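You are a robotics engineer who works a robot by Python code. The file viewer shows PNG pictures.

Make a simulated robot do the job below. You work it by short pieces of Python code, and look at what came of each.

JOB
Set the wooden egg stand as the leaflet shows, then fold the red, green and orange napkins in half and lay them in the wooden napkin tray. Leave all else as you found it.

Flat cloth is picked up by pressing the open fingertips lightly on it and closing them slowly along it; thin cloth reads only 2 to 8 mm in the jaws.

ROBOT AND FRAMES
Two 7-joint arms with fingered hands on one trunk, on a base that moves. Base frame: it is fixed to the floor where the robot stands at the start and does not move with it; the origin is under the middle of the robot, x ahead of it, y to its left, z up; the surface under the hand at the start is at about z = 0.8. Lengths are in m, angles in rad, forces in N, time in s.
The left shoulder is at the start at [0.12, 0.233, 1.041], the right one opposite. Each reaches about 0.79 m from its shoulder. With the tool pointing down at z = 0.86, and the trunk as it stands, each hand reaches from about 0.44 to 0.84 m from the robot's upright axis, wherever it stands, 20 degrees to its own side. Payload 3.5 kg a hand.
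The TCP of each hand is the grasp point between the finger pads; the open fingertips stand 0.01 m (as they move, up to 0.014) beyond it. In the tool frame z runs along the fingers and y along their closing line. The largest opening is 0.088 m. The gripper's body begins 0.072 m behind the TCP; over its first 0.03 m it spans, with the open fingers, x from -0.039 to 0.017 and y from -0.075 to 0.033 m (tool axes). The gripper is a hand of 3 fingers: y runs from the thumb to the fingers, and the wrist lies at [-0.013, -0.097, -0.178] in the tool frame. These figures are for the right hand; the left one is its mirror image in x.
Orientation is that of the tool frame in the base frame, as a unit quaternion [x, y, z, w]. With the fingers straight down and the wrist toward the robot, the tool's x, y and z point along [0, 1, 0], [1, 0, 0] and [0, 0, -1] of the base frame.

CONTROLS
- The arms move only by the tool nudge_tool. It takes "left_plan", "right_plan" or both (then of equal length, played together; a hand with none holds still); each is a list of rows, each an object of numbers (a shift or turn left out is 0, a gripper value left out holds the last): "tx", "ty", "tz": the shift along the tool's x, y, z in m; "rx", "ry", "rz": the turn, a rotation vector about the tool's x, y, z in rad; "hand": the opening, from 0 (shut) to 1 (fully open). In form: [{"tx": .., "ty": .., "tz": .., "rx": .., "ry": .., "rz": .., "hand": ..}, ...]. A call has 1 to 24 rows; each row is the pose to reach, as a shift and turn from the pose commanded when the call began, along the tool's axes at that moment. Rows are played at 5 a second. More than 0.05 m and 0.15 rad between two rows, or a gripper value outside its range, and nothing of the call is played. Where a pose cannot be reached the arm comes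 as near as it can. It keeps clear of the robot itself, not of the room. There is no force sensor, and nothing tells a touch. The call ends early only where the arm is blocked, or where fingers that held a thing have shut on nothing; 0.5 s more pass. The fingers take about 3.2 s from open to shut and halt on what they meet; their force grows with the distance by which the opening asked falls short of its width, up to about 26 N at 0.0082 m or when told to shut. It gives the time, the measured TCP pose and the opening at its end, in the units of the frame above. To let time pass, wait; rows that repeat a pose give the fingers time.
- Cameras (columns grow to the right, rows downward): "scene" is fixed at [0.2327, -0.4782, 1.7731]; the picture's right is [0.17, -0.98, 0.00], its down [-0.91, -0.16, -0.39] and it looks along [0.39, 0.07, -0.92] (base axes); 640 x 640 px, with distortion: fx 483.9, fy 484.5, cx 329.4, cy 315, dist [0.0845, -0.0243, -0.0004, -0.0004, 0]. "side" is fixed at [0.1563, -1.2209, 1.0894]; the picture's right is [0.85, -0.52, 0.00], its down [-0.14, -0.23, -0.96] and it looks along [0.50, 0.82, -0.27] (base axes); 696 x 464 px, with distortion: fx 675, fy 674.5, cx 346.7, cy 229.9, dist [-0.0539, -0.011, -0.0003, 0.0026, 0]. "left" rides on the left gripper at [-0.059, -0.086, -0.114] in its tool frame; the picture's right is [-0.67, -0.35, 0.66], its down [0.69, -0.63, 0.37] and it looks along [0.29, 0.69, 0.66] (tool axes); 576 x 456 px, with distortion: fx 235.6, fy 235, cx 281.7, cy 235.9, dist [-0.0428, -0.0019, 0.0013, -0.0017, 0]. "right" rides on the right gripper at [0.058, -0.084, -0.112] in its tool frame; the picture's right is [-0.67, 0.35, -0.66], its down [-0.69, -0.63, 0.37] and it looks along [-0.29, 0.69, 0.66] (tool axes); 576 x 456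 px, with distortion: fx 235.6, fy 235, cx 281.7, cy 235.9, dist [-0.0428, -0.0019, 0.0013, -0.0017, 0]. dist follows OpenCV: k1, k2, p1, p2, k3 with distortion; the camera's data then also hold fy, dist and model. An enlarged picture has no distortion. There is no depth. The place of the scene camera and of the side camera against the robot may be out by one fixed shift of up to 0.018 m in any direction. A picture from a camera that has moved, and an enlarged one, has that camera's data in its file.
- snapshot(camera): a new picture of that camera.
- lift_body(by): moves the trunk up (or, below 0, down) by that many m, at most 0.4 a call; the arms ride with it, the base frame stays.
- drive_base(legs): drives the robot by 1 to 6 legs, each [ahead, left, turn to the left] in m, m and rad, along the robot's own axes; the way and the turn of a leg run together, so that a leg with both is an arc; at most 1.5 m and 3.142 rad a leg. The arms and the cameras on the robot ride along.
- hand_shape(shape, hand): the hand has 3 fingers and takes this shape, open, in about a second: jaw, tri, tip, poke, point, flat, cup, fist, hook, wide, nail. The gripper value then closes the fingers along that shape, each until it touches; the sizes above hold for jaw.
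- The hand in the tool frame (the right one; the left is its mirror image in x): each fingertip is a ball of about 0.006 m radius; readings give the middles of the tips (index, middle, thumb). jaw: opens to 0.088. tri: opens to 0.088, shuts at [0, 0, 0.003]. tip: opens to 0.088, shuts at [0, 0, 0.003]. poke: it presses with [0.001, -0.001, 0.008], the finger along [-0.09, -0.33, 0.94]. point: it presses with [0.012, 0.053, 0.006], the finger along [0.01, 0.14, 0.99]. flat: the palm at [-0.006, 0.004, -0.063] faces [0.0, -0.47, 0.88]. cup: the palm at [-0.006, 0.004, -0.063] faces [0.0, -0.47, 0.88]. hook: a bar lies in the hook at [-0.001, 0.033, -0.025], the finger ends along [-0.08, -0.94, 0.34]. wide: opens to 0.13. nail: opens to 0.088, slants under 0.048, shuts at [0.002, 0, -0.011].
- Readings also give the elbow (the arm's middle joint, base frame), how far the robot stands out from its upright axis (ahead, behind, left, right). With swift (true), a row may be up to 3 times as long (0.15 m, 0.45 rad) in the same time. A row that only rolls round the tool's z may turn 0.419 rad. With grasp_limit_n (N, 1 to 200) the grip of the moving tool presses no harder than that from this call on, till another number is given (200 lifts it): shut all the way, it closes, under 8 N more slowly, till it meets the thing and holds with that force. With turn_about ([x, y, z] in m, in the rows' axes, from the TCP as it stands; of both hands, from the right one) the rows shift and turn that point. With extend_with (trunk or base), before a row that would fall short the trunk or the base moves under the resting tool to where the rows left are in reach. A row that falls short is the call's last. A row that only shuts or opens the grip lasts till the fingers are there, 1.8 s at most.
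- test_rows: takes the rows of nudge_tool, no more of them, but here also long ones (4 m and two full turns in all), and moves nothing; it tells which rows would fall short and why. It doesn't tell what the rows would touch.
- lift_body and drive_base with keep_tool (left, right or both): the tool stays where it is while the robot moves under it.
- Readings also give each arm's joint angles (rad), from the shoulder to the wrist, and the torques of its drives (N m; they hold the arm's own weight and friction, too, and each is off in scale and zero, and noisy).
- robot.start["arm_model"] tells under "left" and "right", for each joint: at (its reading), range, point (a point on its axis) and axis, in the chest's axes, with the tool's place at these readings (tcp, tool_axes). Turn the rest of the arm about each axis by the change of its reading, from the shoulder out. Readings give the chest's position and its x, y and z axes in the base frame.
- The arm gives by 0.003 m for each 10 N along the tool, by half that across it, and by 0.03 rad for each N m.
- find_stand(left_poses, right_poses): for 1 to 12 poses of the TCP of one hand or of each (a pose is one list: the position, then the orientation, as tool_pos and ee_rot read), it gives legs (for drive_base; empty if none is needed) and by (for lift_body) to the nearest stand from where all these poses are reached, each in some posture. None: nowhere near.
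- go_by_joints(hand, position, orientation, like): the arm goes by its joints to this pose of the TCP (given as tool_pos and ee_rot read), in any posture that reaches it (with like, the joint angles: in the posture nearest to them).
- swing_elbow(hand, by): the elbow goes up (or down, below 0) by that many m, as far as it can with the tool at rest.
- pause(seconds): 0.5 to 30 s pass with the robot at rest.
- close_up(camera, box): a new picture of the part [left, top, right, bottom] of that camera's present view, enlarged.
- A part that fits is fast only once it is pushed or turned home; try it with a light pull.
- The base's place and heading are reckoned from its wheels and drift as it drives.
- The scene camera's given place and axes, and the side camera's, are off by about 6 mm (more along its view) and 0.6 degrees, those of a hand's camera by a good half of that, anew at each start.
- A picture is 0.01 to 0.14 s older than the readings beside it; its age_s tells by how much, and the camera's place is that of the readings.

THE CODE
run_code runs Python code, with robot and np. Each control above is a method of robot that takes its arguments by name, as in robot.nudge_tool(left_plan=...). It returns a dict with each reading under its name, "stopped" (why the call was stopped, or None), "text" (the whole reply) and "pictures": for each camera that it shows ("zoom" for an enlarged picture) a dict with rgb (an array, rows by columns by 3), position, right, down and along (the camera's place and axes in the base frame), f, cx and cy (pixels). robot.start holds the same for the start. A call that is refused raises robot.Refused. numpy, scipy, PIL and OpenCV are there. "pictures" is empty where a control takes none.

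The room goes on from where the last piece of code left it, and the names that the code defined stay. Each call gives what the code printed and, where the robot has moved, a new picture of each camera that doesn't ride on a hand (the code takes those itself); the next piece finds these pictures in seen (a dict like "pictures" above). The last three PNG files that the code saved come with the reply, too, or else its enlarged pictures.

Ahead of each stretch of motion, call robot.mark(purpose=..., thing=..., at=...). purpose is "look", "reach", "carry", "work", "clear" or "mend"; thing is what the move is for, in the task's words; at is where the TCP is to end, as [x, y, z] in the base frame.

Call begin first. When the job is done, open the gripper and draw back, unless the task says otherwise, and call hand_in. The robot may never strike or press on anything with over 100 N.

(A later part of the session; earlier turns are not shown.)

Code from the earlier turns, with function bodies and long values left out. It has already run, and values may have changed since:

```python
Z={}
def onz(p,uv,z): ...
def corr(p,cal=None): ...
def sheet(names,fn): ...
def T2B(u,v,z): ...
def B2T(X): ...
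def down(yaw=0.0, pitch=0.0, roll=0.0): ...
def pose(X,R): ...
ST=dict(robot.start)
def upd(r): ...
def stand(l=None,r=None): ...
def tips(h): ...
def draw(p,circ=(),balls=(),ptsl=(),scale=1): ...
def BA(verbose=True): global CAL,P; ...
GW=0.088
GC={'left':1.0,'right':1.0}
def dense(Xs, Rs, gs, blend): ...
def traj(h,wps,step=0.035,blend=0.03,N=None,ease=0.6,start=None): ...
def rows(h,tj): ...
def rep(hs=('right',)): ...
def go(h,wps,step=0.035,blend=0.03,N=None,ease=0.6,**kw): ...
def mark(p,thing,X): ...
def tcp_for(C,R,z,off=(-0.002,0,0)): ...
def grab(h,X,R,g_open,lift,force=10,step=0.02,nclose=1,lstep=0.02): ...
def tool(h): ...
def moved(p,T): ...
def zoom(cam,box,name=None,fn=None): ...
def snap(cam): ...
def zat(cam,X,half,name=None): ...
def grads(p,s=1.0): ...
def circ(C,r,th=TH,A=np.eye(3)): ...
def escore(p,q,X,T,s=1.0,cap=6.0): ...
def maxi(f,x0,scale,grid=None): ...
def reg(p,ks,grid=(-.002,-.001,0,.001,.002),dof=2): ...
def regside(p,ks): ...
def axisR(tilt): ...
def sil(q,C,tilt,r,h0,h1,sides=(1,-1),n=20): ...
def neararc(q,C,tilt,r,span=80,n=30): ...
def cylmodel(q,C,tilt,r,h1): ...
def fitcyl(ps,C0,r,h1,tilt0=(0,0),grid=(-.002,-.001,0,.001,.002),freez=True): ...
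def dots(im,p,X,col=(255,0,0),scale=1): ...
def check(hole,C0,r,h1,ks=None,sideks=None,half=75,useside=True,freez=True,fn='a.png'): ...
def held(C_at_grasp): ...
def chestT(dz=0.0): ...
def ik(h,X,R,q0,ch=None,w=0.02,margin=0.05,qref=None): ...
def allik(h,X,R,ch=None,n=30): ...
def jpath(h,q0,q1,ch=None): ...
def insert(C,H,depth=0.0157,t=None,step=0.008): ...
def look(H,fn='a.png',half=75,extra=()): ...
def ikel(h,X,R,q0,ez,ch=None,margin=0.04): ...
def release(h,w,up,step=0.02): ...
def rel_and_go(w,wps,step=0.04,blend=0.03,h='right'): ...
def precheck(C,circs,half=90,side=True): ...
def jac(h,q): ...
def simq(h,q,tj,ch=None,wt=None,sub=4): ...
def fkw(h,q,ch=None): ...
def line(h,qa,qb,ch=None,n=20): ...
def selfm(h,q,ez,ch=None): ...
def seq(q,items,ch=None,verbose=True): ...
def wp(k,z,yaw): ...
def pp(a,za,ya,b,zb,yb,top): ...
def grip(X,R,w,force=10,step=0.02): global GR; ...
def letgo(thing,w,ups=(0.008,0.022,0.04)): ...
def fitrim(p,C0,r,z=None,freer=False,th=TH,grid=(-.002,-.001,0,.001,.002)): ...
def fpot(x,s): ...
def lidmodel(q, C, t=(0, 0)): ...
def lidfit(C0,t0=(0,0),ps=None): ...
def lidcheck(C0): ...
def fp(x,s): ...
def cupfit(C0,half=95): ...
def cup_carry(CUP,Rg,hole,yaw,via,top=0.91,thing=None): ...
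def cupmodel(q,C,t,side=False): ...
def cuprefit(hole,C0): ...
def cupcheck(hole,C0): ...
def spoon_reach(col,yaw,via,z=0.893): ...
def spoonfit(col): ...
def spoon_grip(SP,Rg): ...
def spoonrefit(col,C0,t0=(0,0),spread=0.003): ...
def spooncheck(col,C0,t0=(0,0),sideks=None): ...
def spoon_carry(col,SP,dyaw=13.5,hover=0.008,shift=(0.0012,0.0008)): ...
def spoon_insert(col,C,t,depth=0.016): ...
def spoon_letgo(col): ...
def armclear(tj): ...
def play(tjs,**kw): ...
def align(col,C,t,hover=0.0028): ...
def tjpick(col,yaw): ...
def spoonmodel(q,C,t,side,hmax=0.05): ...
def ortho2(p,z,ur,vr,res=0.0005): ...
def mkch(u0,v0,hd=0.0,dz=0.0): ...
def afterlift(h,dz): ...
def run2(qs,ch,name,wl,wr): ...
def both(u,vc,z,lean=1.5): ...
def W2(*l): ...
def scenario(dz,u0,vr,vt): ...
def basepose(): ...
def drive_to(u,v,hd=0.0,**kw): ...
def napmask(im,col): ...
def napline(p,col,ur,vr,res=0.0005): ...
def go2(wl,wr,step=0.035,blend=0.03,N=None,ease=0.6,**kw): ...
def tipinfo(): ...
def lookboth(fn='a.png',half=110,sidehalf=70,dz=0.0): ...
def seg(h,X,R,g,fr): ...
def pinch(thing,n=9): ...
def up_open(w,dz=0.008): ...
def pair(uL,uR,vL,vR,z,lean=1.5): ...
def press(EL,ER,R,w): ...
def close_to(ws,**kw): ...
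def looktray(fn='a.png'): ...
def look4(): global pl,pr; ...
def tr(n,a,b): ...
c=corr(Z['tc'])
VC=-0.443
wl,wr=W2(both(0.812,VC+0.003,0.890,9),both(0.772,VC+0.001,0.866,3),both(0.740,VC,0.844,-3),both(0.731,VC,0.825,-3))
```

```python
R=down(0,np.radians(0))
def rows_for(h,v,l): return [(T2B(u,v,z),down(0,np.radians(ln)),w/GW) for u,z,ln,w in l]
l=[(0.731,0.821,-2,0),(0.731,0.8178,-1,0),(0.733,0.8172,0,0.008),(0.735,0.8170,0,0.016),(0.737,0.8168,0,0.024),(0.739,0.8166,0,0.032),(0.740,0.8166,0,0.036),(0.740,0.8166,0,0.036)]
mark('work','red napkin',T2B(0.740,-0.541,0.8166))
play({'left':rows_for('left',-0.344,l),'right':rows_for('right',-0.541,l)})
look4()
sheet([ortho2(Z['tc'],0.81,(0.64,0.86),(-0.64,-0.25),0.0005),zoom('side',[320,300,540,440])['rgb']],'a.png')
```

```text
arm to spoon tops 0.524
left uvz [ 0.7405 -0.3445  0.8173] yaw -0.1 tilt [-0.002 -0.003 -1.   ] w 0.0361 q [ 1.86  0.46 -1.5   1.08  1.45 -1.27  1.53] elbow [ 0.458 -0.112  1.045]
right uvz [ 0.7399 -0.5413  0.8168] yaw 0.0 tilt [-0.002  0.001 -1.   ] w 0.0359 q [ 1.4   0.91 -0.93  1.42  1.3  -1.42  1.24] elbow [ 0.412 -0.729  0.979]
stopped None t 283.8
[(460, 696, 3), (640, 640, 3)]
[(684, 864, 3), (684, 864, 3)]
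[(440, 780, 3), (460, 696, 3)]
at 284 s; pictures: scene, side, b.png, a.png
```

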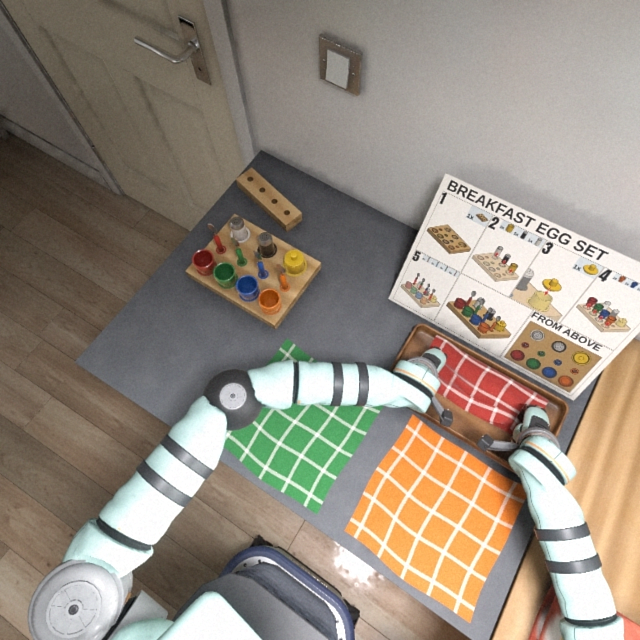

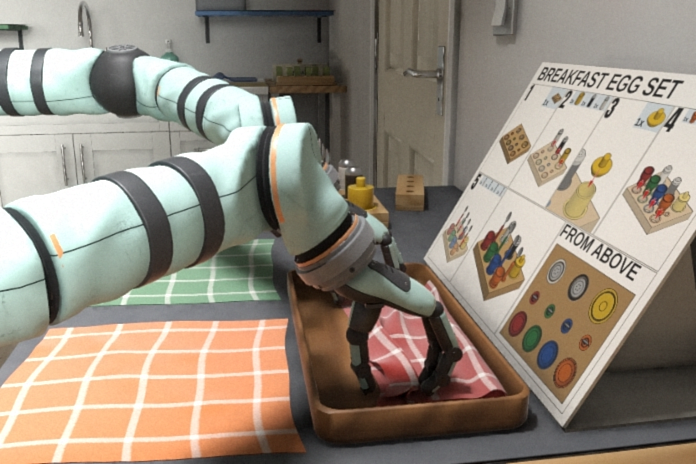

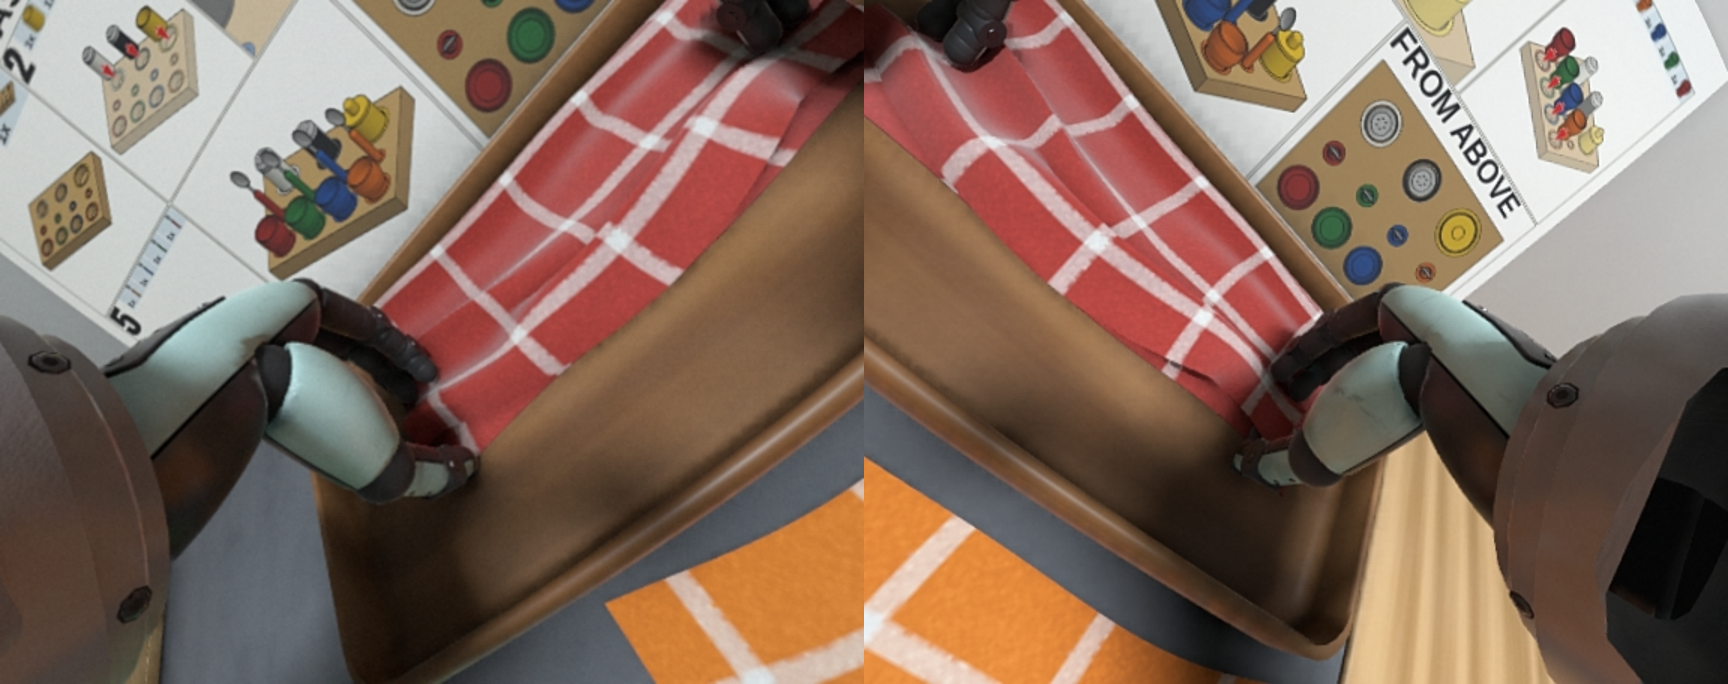

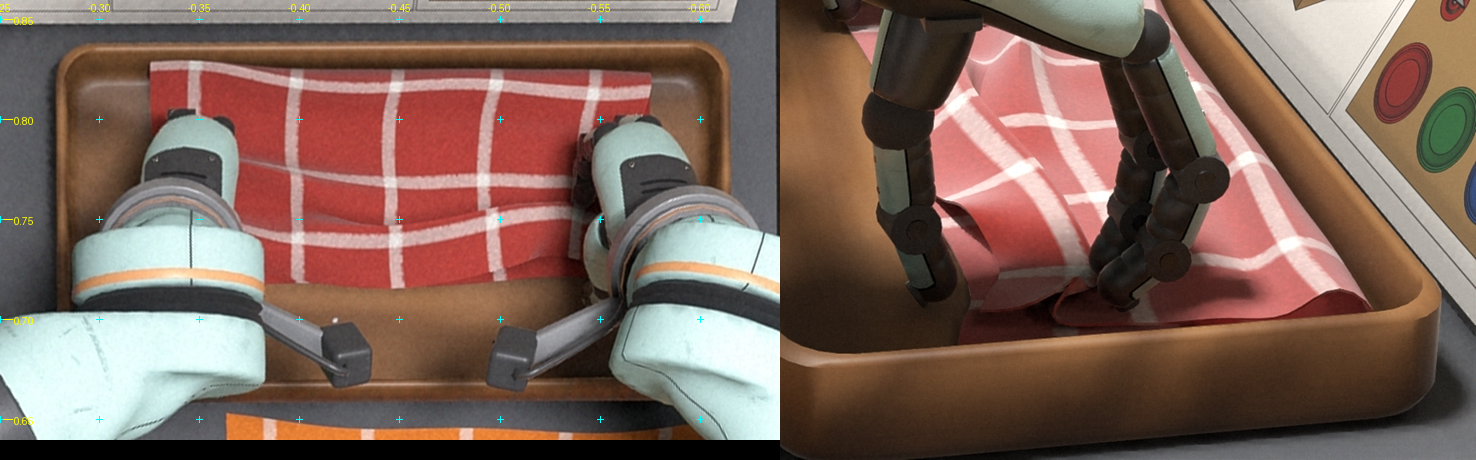

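```python
a=zat('side',T2B(0.76,-0.56,0.812),60); b=zat('right',T2B(0.745,-0.53,0.81),80); c=zat('left',T2B(0.745,-0.355,0.81),80)
d=zat('left',T2B(0.745,-0.54,0.81),60); e=zat('right',T2B(0.745,-0.345,0.81),60)
sheet([a['rgb'],b['rgb'],c['rgb']],'a.png'); sheet([d['rgb'],e['rgb']],'b.png'); tipinfo()
```

```text
[(460, 696, 3), (454, 576, 3), (454, 576, 3)]
[(454, 576, 3), (454, 576, 3)]
left [[0.7639, -0.3494, 0.8141], [0.7642, -0.3351, 0.8132], [0.7164, -0.3448, 0.8157]] 0.0361
right [[0.765, -0.5363, 0.8138], [0.7642, -0.5507, 0.8135], [0.7156, -0.5405, 0.8145]] 0.0359
at 284 s; pictures: a.png, b.png
```

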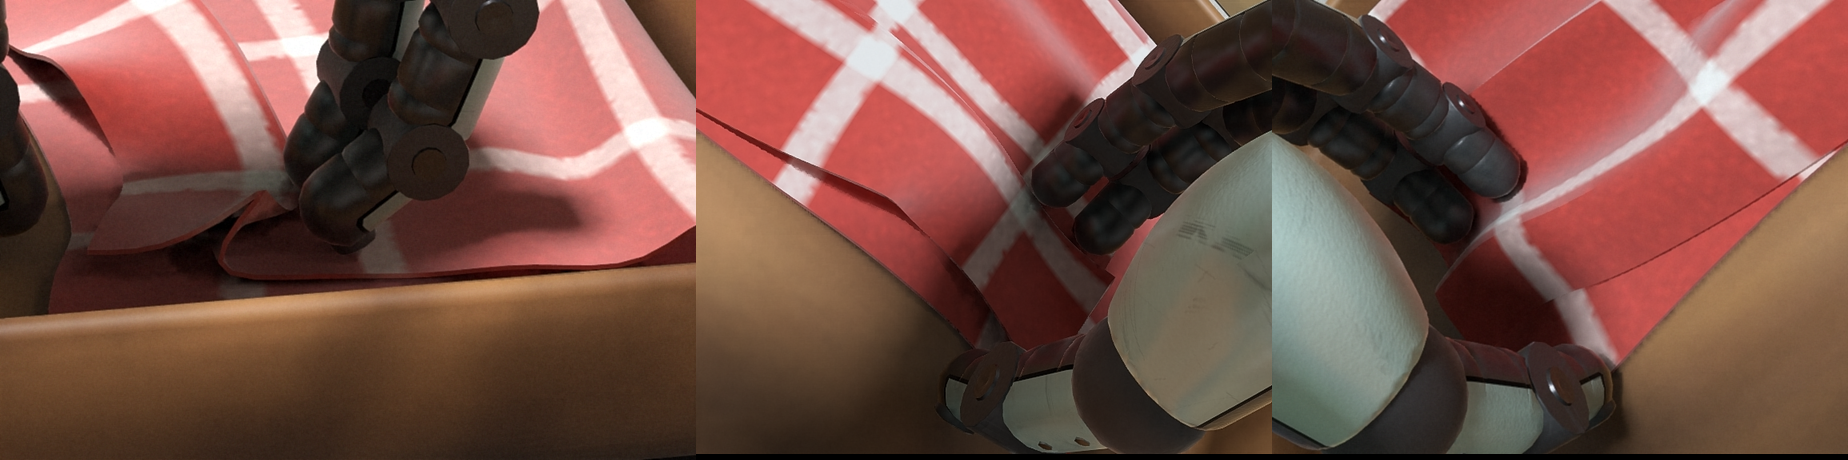

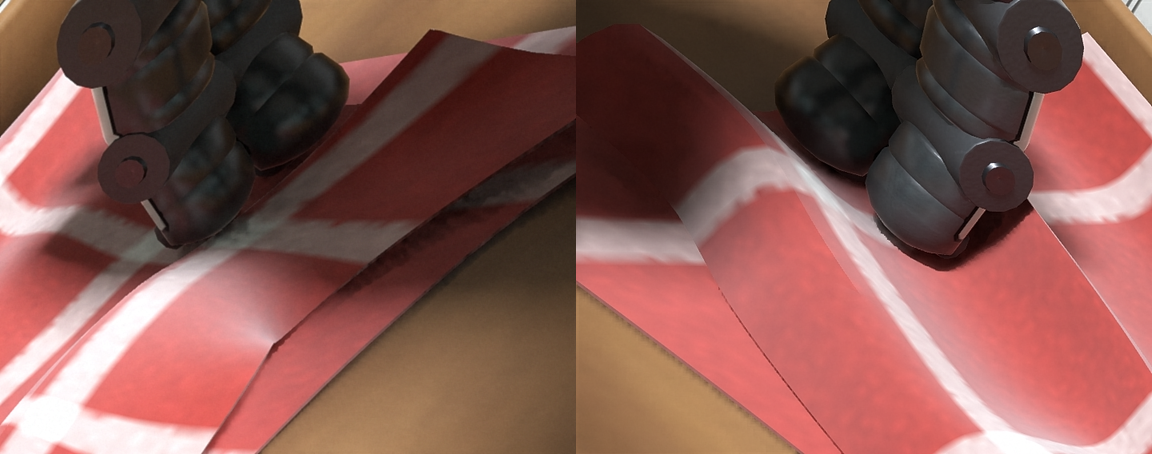

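```python
l=[(0.737,0.8166,0,0.036),(0.731,0.8166,0,0.036),(0.725,0.8166,0,0.036),(0.720,0.8166,0,0.036),(0.718,0.8170,0,0.036),(0.718,0.822,0,0.036),(0.718,0.835,0,0.036),(0.716,0.855,0,0.038),(0.708,0.878,0,0.042),(0.692,0.897,0,0.048),(0.672,0.908,0,0.054),(0.655,0.912,0,0.06),(0.648,0.912,0,0.064)]
mark('clear','red napkin',T2B(0.648,-0.541,0.912))
play({'left':rows_for('left',-0.3445,l),'right':rows_for('right',-0.5413,l)})
look4()
sheet([ortho2(Z['tc'],0.81,(0.64,0.86),(-0.64,-0.25),0.0005),zoom('side',[290,270,540,440])['rgb']],'a.png')
```

```text
arm to spoon tops 0.525
left uvz [ 0.6474 -0.3441  0.911 ] yaw 0.3 tilt [ 0.001 -0.003 -1.   ] w 0.0652 q [ 2.07  0.69 -1.52  1.6   1.65 -1.53  1.9 ] elbow [ 0.442 -0.064  1.126]
right uvz [ 0.6482 -0.5412  0.9113] yaw 0.0 tilt [ 0.004 -0.005 -1.   ] w 0.0644 q [ 1.48  1.17 -0.88  1.88  1.58 -1.73  1.56] elbow [ 0.381 -0.78   1.035]
stopped None t 286.8
[(460, 696, 3), (640, 640, 3)]
[(684, 864, 3), (684, 864, 3)]
[(440, 780, 3), (460, 696, 3)]
at 287 s; pictures: scene, side, b.png, a.png
```

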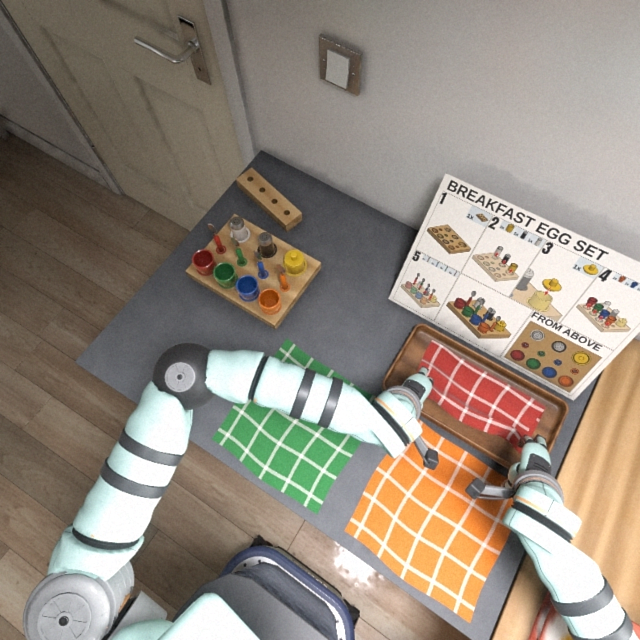

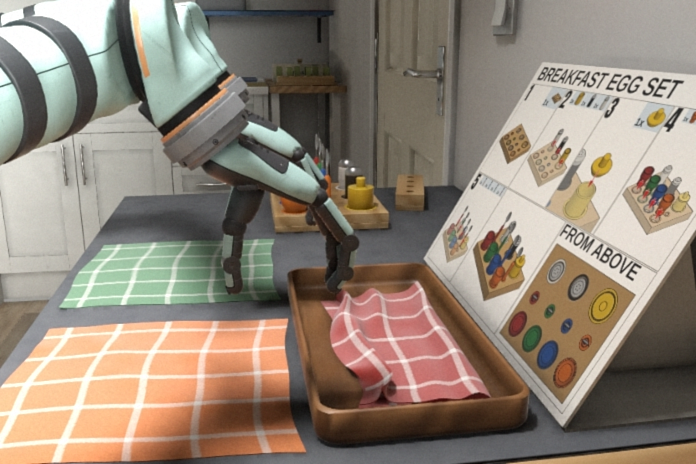

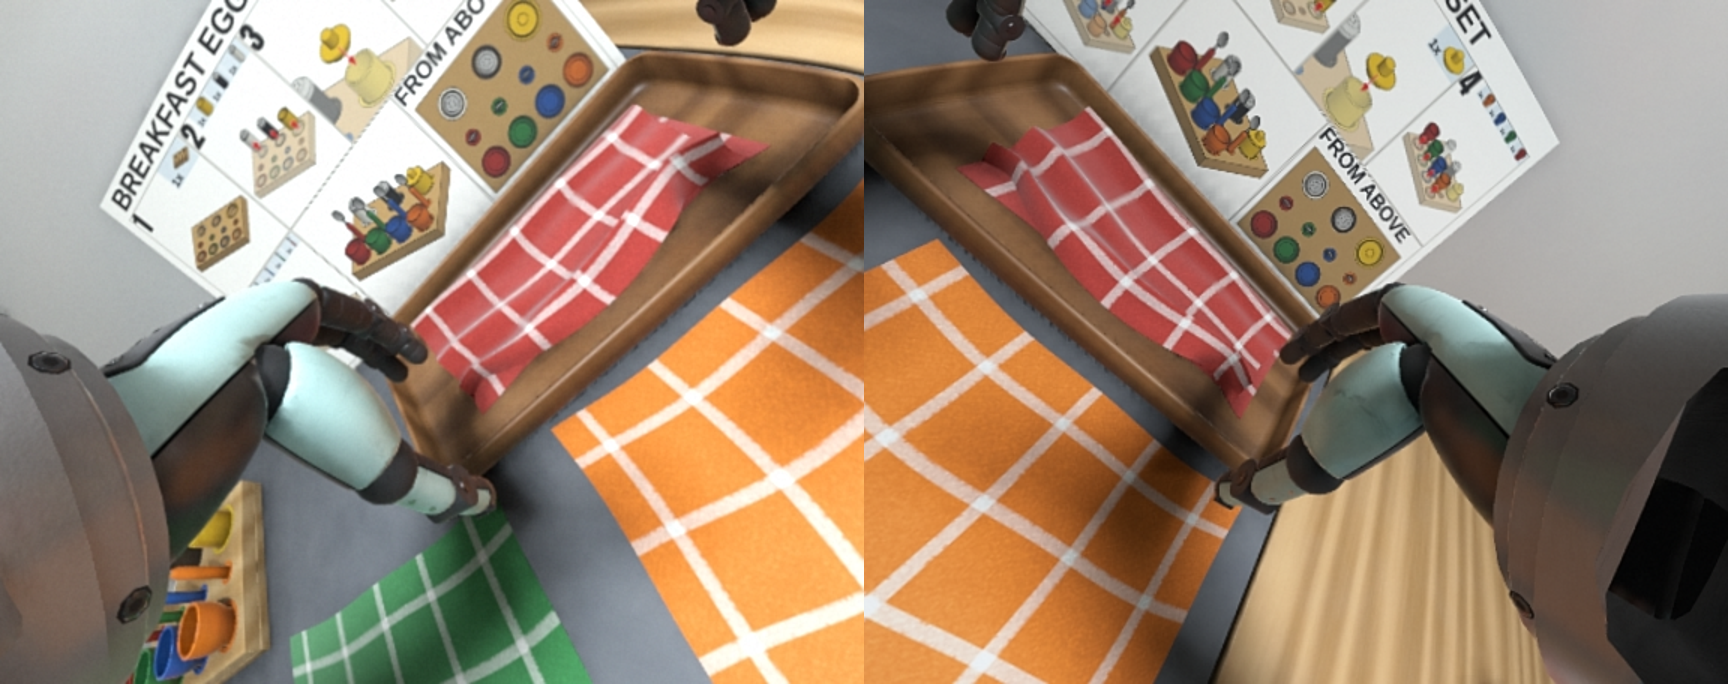

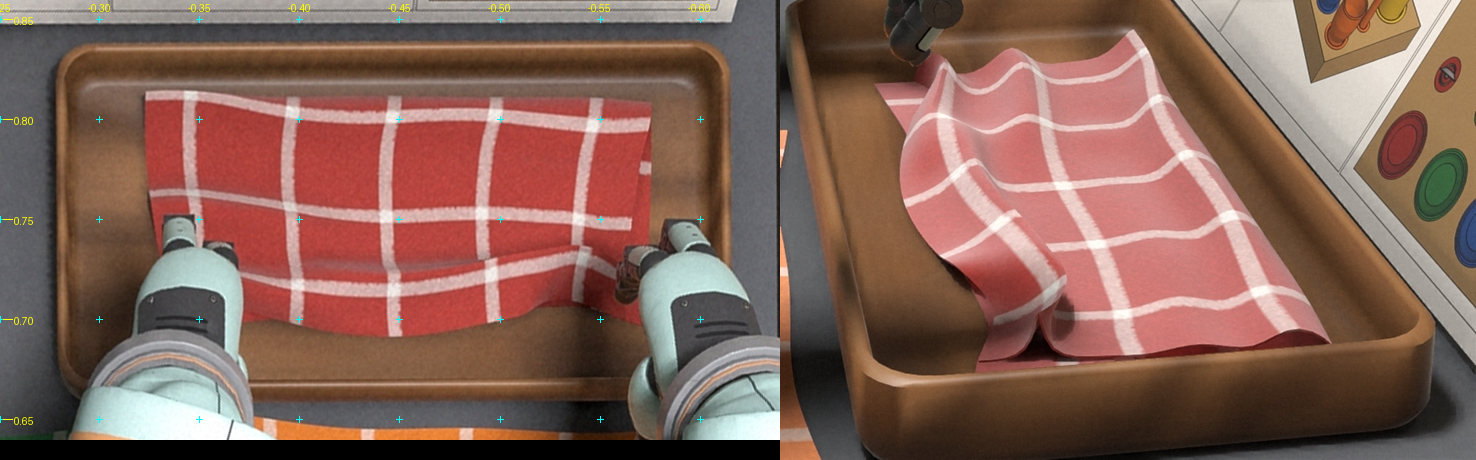

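```python
zg=zoom('scene',[205,330,395,520]); zo=zoom('scene',[335,415,545,625])
sheet([ortho2(zg,0.803,(0.36,0.50),(-0.34,-0.02),0.0004),ortho2(zo,0.803,(0.36,0.50),(-0.65,-0.33),0.0004)],'a.png')
qs={h:np.array(ST[h+'_joint angles']) for h in('left','right')}
for (u0,v0) in((-0.07,-0.12),(-0.07,-0.18),(-0.07,-0.24)):
    print(u0,v0); ch=mkch(u0,v0)
    q=run2(qs,ch,'pre',*W2(both(0.45,-0.18,0.86,2.3),both(0.43,-0.18,0.81,2.3)))
    q=run2(q,ch,'lift',*W2(both(0.48,-0.18,0.96,3),both(0.545,-0.19,1.075,5)))
    ch=mkch(0.05,-0.36)
    q=run2(q,ch,'over',*W2(both(0.68,-0.435,1.05,5)))
    q=run2(q,ch,'lay',*W2(both(0.825,-0.435,0.91,10)))
    q=run2(q,ch,'back',*W2(both(0.72,-0.44,0.825,2)))
    q=run2(q,ch,'up',*W2(both(0.65,-0.44,0.91,2)))
```

```text
[(350, 800, 3), (350, 800, 3)]
-0.07 -0.12
  pre       left  [ 1.94  0.8  -1.69  2.14  1.35 -1.63  2.42] el [0.34 0.2  1.09] minz 1.09 margin 0.38 err 0.000
  pre       right [ 1.28  1.14 -1.04  2.31  1.27 -1.81  2.02] el [ 0.26 -0.57  0.98] minz 0.98 margin 0.20 err 0.000
  lift      left  [ 2.3   0.82 -1.42  1.5   1.9  -1.69  1.72] el [0.31 0.17 1.2 ] minz 1.10 margin 0.38 err 0.000
  lift      right [ 1.85  1.07 -0.85  1.68  1.85 -2.01  1.61] el [ 0.3  -0.52  1.11] minz 0.99 margin 0.21 err 0.000
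  over      left  [ 2.25  0.79 -1.43  1.47  1.83 -1.64  1.71] el [ 0.43 -0.07  1.18] minz 1.18 margin 0.69 err 0.000
  over      right [ 1.78  1.06 -0.84  1.67  1.77 -1.95  1.56] el [ 0.42 -0.76  1.09] minz 1.09 margin 0.84 err 0.000
  lay       left  [ 1.95  0.45 -1.46  0.8   1.43 -1.15  1.29] el [ 0.47 -0.15  1.07] minz 1.07 margin 0.74 err 0.000
  lay       right [ 1.6   0.74 -0.88  1.1   1.2  -1.34  1.07] el [ 0.46 -0.69  1.01] minz 1.01 margin 0.87 err 0.000
  back      left  [ 1.87  0.62 -1.55  1.37  1.39 -1.31  1.73] el [ 0.47 -0.09  1.06] minz 1.06 margin 0.86 err 0.000
  back      right [ 1.37  0.92 -0.91  1.6   1.25 -1.51  1.4 ] el [ 0.42 -0.76  0.97] minz 0.97 margin 0.92 err 0.000
  up        left  [ 2.06  0.78 -1.53  1.72  1.59 -1.53  1.95] el [ 0.45 -0.06  1.13] minz 1.07 margin 0.80 err 0.000
  up        right [ 1.47  1.1  -0.87  1.93  1.53 -1.78  1.64] el [ 0.4  -0.79  1.02] minz 0.98 margin 0.59 err 0.000
-0.07 -0.18
  pre       left  [ 1.87  1.01 -1.67  2.25  1.27 -1.58  2.31] el [0.31 0.2  1.09] minz 1.09 margin 0.26 err 0.000
  pre       right [ 1.41  0.94 -1.15  2.24  1.33 -1.96  2.2 ] el [ 0.3  -0.58  0.98] minz 0.98 margin 0.27 err 0.000
  lift      left  [ 2.27  1.   -1.43  1.61  1.9  -1.65  1.65] el [0.29 0.16 1.19] minz 1.09 margin 0.27 err 0.000
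  lift      right [ 1.92  0.92 -0.9   1.63  1.83 -2.07  1.73] el [ 0.32 -0.53  1.12] minz 0.99 margin 0.28 err 0.000
  over      left  [ 2.26  0.79 -1.46  1.47  1.84 -1.62  1.71] el [ 0.43 -0.07  1.19] minz 1.19 margin 0.70 err 0.000
  over      right [ 1.76  1.05 -0.81  1.67  1.76 -1.97  1.56] el [ 0.42 -0.76  1.09] minz 1.09 margin 0.81 err 0.000
  lay       left  [ 1.96  0.45 -1.48  0.8   1.44 -1.14  1.29] el [ 0.47 -0.15  1.07] minz 1.07 margin 0.73 err 0.000
  lay       right [ 1.59  0.73 -0.85  1.1   1.18 -1.35  1.07] el [ 0.46 -0.69  1.01] minz 1.01 margin 0.87 err 0.000
  back      left  [ 1.89  0.62 -1.58  1.37  1.4  -1.29  1.74] el [ 0.47 -0.09  1.06] minz 1.06 margin 0.86 err 0.000
  back      right [ 1.35  0.9  -0.88  1.59  1.24 -1.53  1.39] el [ 0.42 -0.76  0.97] minz 0.97 margin 0.92 err 0.000
  up        left  [ 2.07  0.78 -1.56  1.72  1.6  -1.51  1.95] el [ 0.45 -0.06  1.13] minz 1.07 margin 0.80 err 0.000
  up        right [ 1.44  1.09 -0.84  1.92  1.53 -1.8   1.64] el [ 0.4  -0.79  1.02] minz 0.97 margin 0.59 err 0.000
-0.07 -0.24
  pre       left  [ 1.78  1.23 -1.64  2.32  1.18 -1.48  2.15] el [0.27 0.19 1.08] minz 1.08 margin 0.19 err 0.000
  pre       right [ 1.53  0.75 -1.24  2.13  1.38 -2.04  2.33] el [ 0.33 -0.58  0.98] minz 0.98 margin 0.39 err 0.000
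  lift      left  [ 2.24  1.16 -1.43  1.68  1.9  -1.6   1.53] el [0.27 0.15 1.19] minz 1.09 margin 0.20 err 0.000
  lift      right [ 1.98  0.75 -0.93  1.53  1.81 -2.12  1.82] el [ 0.34 -0.54  1.12] minz 0.99 margin 0.39 err 0.000
  over      left  [ 2.28  0.79 -1.48  1.47  1.85 -1.61  1.7 ] el [ 0.43 -0.07  1.19] minz 1.19 margin 0.69 err 0.000
  over      right [ 1.75  1.03 -0.78  1.67  1.76 -2.    1.57] el [ 0.42 -0.76  1.08] minz 1.08 margin 0.75 err 0.000
  lay       left  [ 1.97  0.45 -1.5   0.8   1.46 -1.13  1.29] el [ 0.47 -0.15  1.08] minz 1.08 margin 0.71 err 0.000
  lay       right [ 1.58  0.72 -0.82  1.1   1.17 -1.37  1.06] el [ 0.46 -0.69  1.01] minz 1.01 margin 0.87 err 0.000
  back      left  [ 1.9   0.62 -1.6   1.37  1.41 -1.28  1.74] el [ 0.47 -0.09  1.07] minz 1.07 margin 0.86 err 0.000
  back      right [ 1.33  0.89 -0.85  1.59  1.24 -1.55  1.38] el [ 0.42 -0.75  0.96] minz 0.96 margin 0.92 err 0.000
  up        left  [ 2.09  0.78 -1.58  1.72  1.6  -1.49  1.95] el [ 0.45 -0.06  1.14] minz 1.08 margin 0.80 err 0.000
  up        right [ 1.42  1.08 -0.81  1.92  1.53 -1.83  1.64] el [ 0.4  -0.79  1.01] minz 0.97 margin 0.59 err 0.000
at 287 s; pictures: a.png
```

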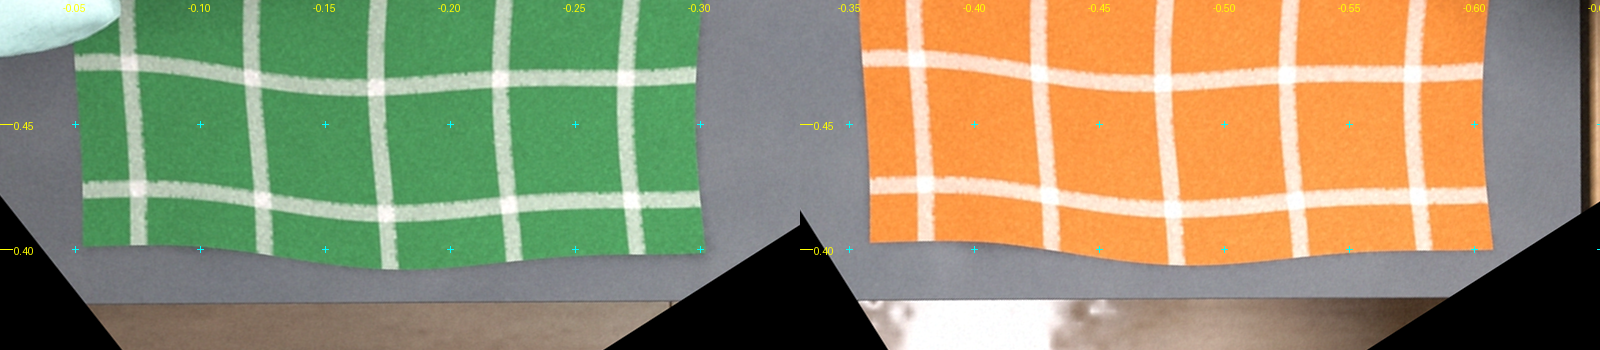

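```python
mark('reach','green napkin',T2B(0.434,-0.273,0.84))
drive_to(-0.07,-0.20)
R=down(0,np.radians(2.3))
wl=[(T2B(0.46,-0.10,0.885),R,0.064),(T2B(0.436,-0.078,0.842),R,0.064)]
wr=[(T2B(0.457,-0.295,0.885),R,0.064),(T2B(0.433,-0.273,0.842),R,0.064)]
go2(wl,wr,step=0.028)
pl=snap('left'); pr=snap('right')
sheet([ortho2(pl,0.803,(0.36,0.52),(-0.22,-0.02),0.0003),ortho2(pr,0.803,(0.36,0.52),(-0.34,-0.14),0.0003)],'a.png'); tipinfo()
```

```text
base [-0.0729 -0.1999  0.    ] heading 0.3
left uvz [ 0.5406 -0.2048  0.9121] yaw -0.1 tilt [ 0.002 -0.004 -1.   ] w 0.0654 q [ 2.07  0.69 -1.52  1.6   1.65 -1.53  1.9 ] elbow [0.338 0.076 1.127]
right uvz [ 0.5393 -0.4017  0.9127] yaw -0.3 tilt [ 0.003 -0.007 -1.   ] w 0.0646 q [ 1.48  1.17 -0.88  1.88  1.58 -1.73  1.56] elbow [ 0.273 -0.64   1.035]
stopped None t 288.6
arm to spoon tops 0.466
left uvz [ 0.436  -0.0779  0.8415] yaw -0.4 tilt [ 0.036  0.    -0.999] w 0.0655 q [ 1.9   1.13 -1.61  2.29  1.35 -1.56  2.2 ] elbow [0.29  0.207 1.106]
right uvz [ 0.4338 -0.273   0.8414] yaw -0.1 tilt [ 0.041 -0.003 -0.999] w 0.0646 q [ 1.56  0.9  -1.17  2.22  1.48 -2.03  2.28] elbow [ 0.318 -0.573  1.009]
stopped None t 291.0
[(534, 667, 3), (534, 667, 3)]
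left [[0.4731, -0.0843, 0.8399], [0.474, -0.0692, 0.8396], [0.3971, -0.0779, 0.8378]] 0.0655
right [[0.4715, -0.268, 0.8403], [0.4721, -0.2817, 0.8394], [0.3954, -0.274, 0.8372]] 0.0646
at 291 s; pictures: scene, side, a.png
```

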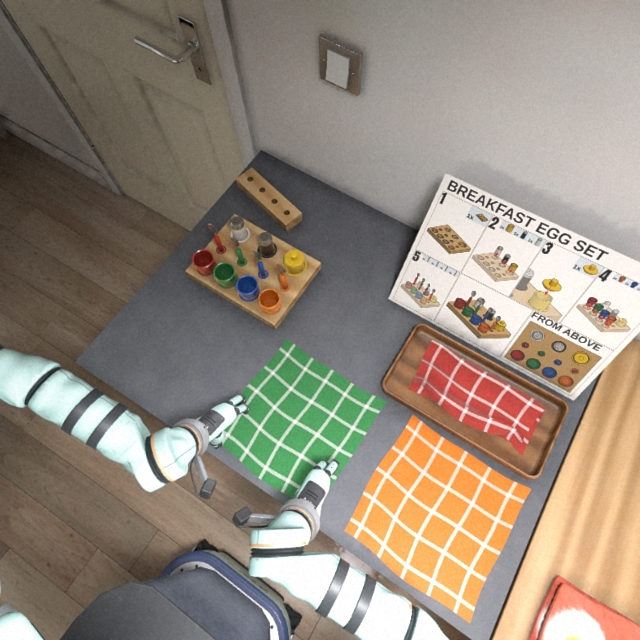

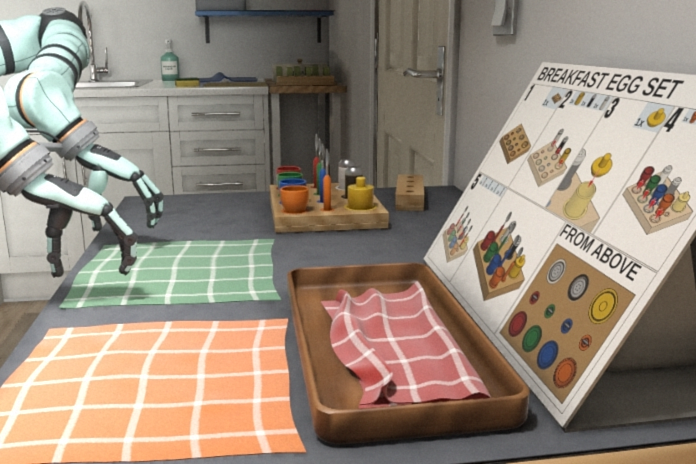

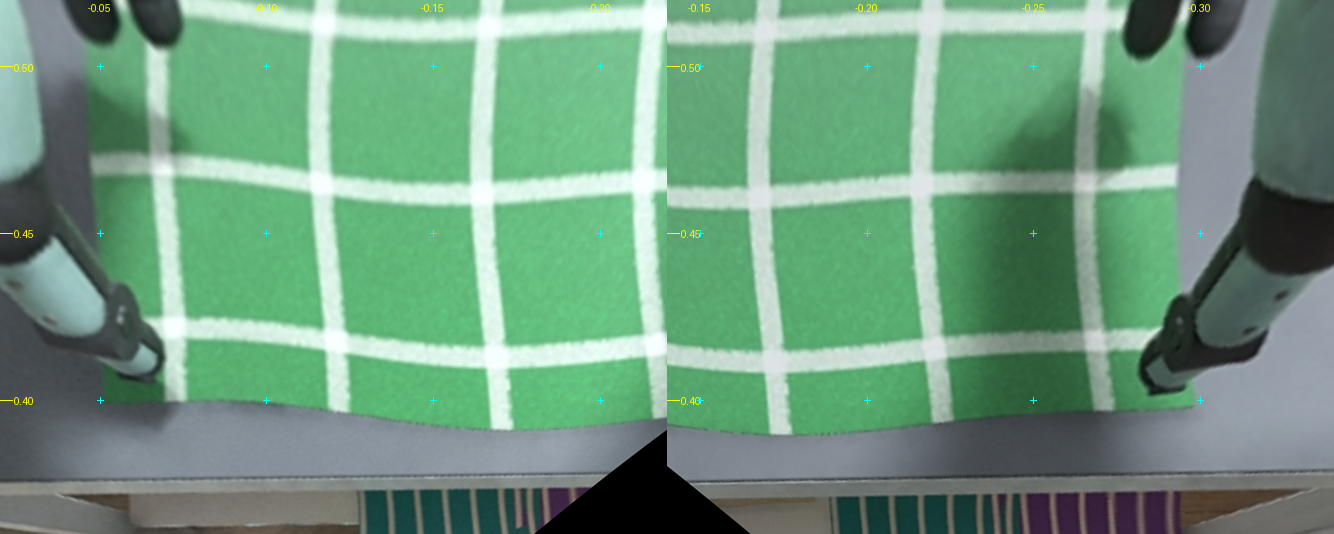

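```python
R=down(0,np.radians(2.3))
EL=T2B(0.4300,-0.076,0.8075); ER=T2B(0.4272,-0.272,0.8075)
mark('reach','green napkin',ER)
press(EL,ER,R,0.0645)
```

```text
arm to spoon tops 0.464
left uvz [ 0.4309 -0.0769  0.8103] yaw 0.2 tilt [ 0.036 -0.004 -0.999] w 0.0619 q [ 1.82  1.1  -1.64  2.29  1.24 -1.56  2.26] elbow [0.295 0.204 1.085]
right uvz [ 0.4273 -0.2725  0.8105] yaw -0.1 tilt [ 0.035  0.006 -0.999] w 0.0638 q [ 1.48  0.87 -1.21  2.22  1.37 -2.    2.28] elbow [ 0.314 -0.573  0.987]
stopped None t 292.5
left [[0.4697, -0.0816, 0.8091], [0.4688, -0.0678, 0.8083], [0.3921, -0.076, 0.8068]] 0.0619
right [[0.465, -0.2676, 0.8092], [0.4656, -0.2813, 0.8082], [0.3896, -0.2721, 0.8063]] 0.0638
at 292 s; pictures: scene, side
```

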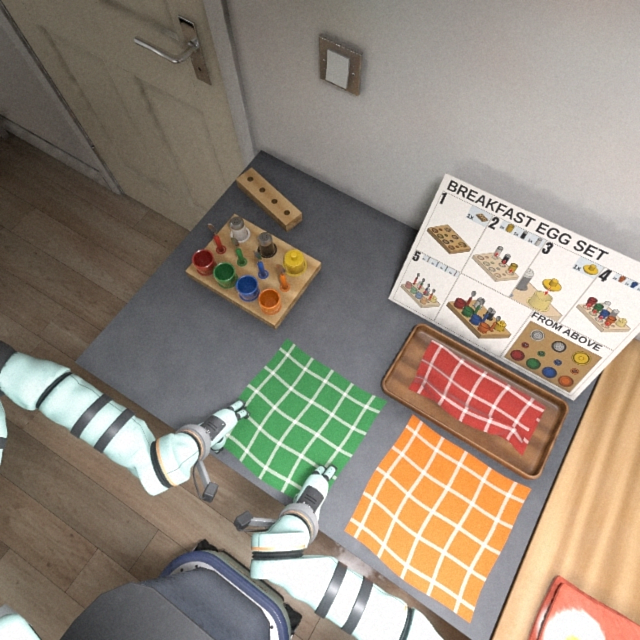

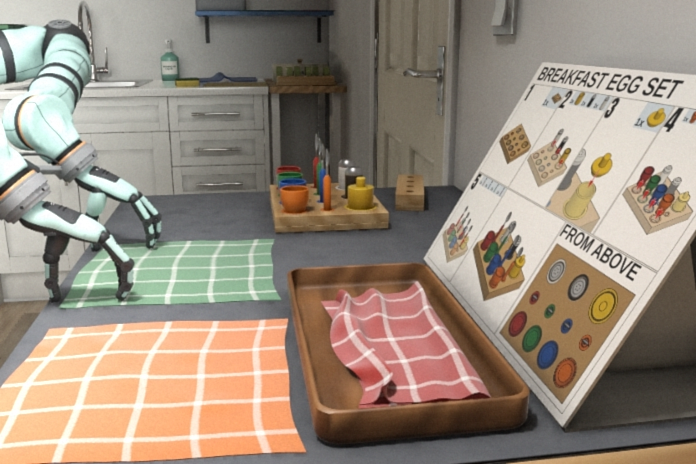

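```python
lookboth('a.png',110,70)
```

```text
[(454, 576, 3), (454, 576, 3), (460, 696, 3)]
at 292 s; pictures: a.png
```

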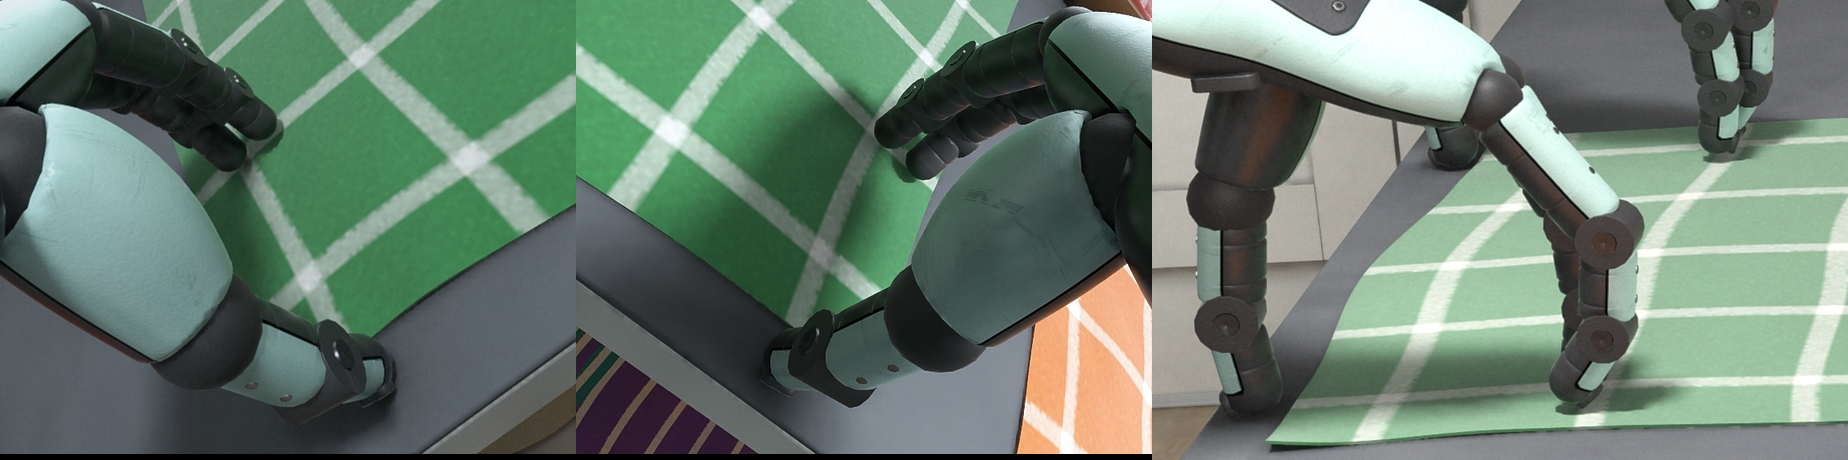

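```python
r=upd(robot.nudge_tool(left_plan=[{'hand':0},{'hand':0}],right_plan=[{'hand':0},{'hand':0}])); GC['left']=GC['right']=0
rep(('left','right')); tipinfo(); lookboth('a.png',110,70)
```

```text
left uvz [ 0.4303 -0.076   0.8096] yaw 0.2 tilt [ 0.047 -0.002 -0.999] w 0.0 q [ 1.82  1.1  -1.64  2.29  1.23 -1.56  2.26] elbow [0.296 0.205 1.083]
right uvz [ 0.4255 -0.2712  0.8118] yaw 0.0 tilt [ 0.037  0.005 -0.999] w 0.0 q [ 1.48  0.87 -1.21  2.22  1.37 -2.    2.29] elbow [ 0.315 -0.573  0.987]
stopped None t 296.6
left [[0.4231, -0.0797, 0.8086], [0.4293, -0.0655, 0.8092], [0.4201, -0.0739, 0.8075]] 0.0
right [[0.4228, -0.2662, 0.8097], [0.4245, -0.28, 0.8075], [0.4148, -0.2725, 0.807]] 0.0
[(454, 576, 3), (454, 576, 3), (460, 696, 3)]
at 300 s; pictures: scene, side, a.png
```

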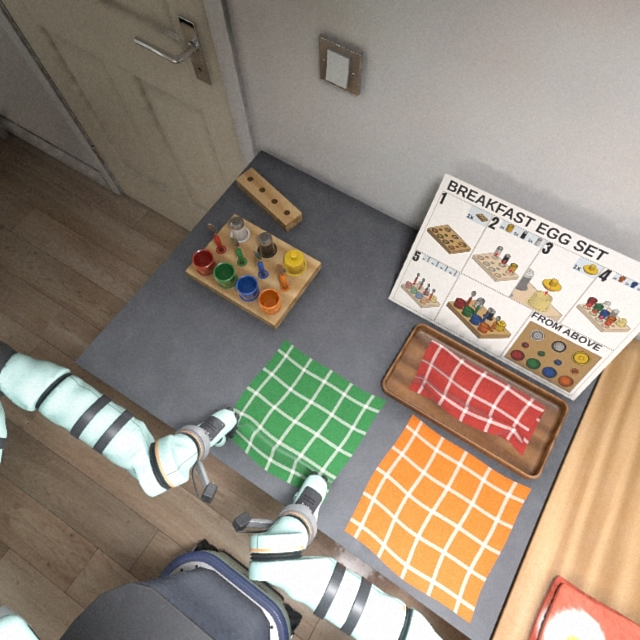

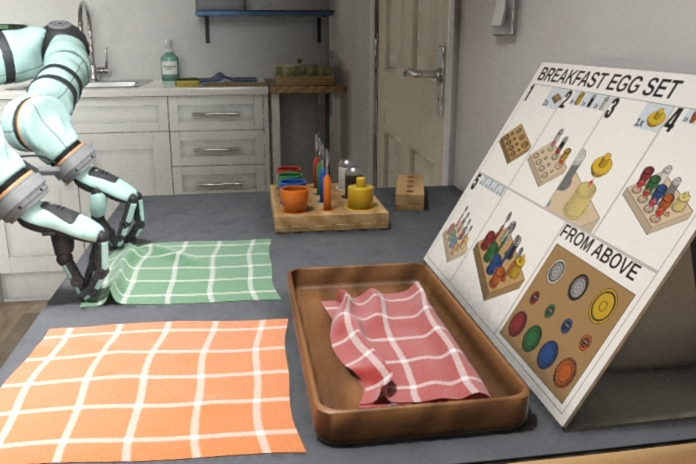

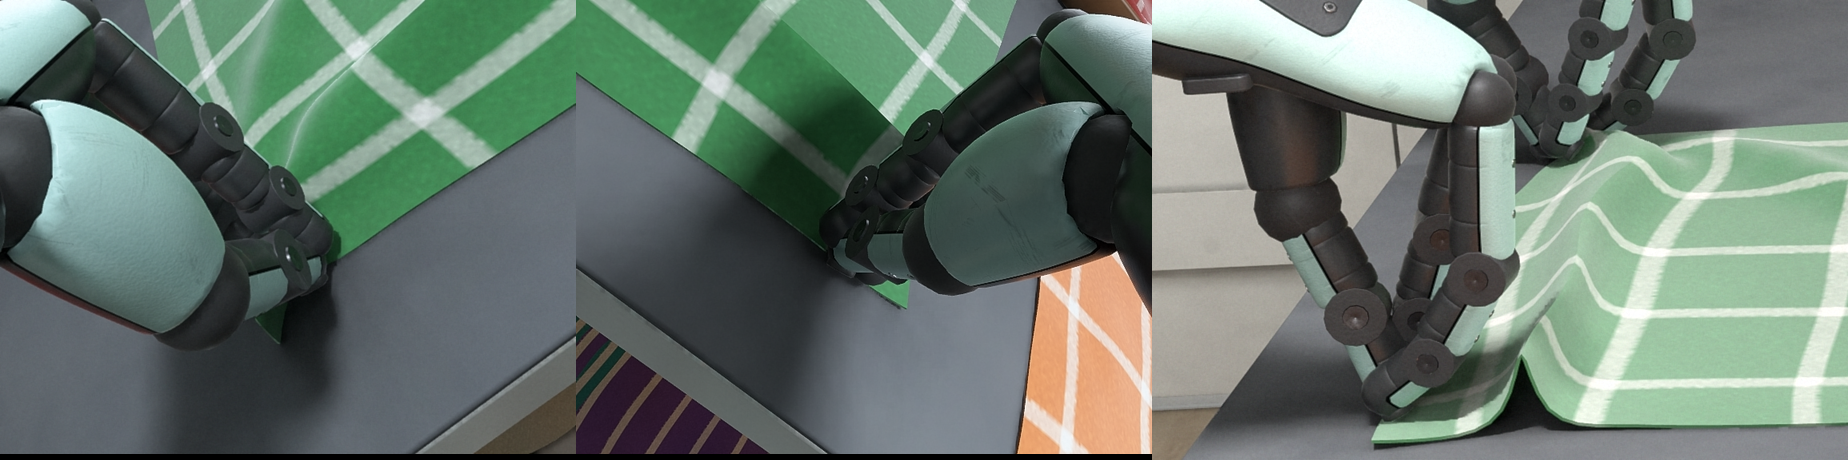

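```python
R=down(0,np.radians(2))
EL=T2B(0.433,-0.076,0.842); ER=T2B(0.429,-0.272,0.842)
mark('carry','green napkin',ER)
play({'left':seg('left',EL,R,0,(0.15,0.45,0.8,1)),'right':seg('right',ER,R,0,(0.15,0.45,0.8,1))})
lookboth('a.png',150,70,0.02)
pl=snap('left'); pr=snap('right')
sheet([ortho2(pl,0.803,(0.36,0.56),(-0.22,-0.02),0.0003),ortho2(pr,0.803,(0.36,0.56),(-0.34,-0.14),0.0003)],'b.png')
```

```text
arm to spoon tops 0.467
left uvz [ 0.4335 -0.0762  0.8397] yaw 0.2 tilt [ 0.029  0.    -1.   ] w 0.0 q [ 1.91  1.14 -1.63  2.3   1.35 -1.55  2.22] elbow [0.289 0.206 1.107]
right uvz [ 0.4306 -0.2734  0.8374] yaw 0.0 tilt [ 0.04   0.002 -0.999] w 0.0 q [ 1.55  0.9  -1.18  2.23  1.46 -2.02  2.29] elbow [ 0.318 -0.574  1.006]
stopped None t 303.3
[(454, 576, 3), (454, 576, 3), (460, 696, 3)]
[(667, 667, 3), (667, 667, 3)]
at 308 s; pictures: scene, side, a.png, b.png
```

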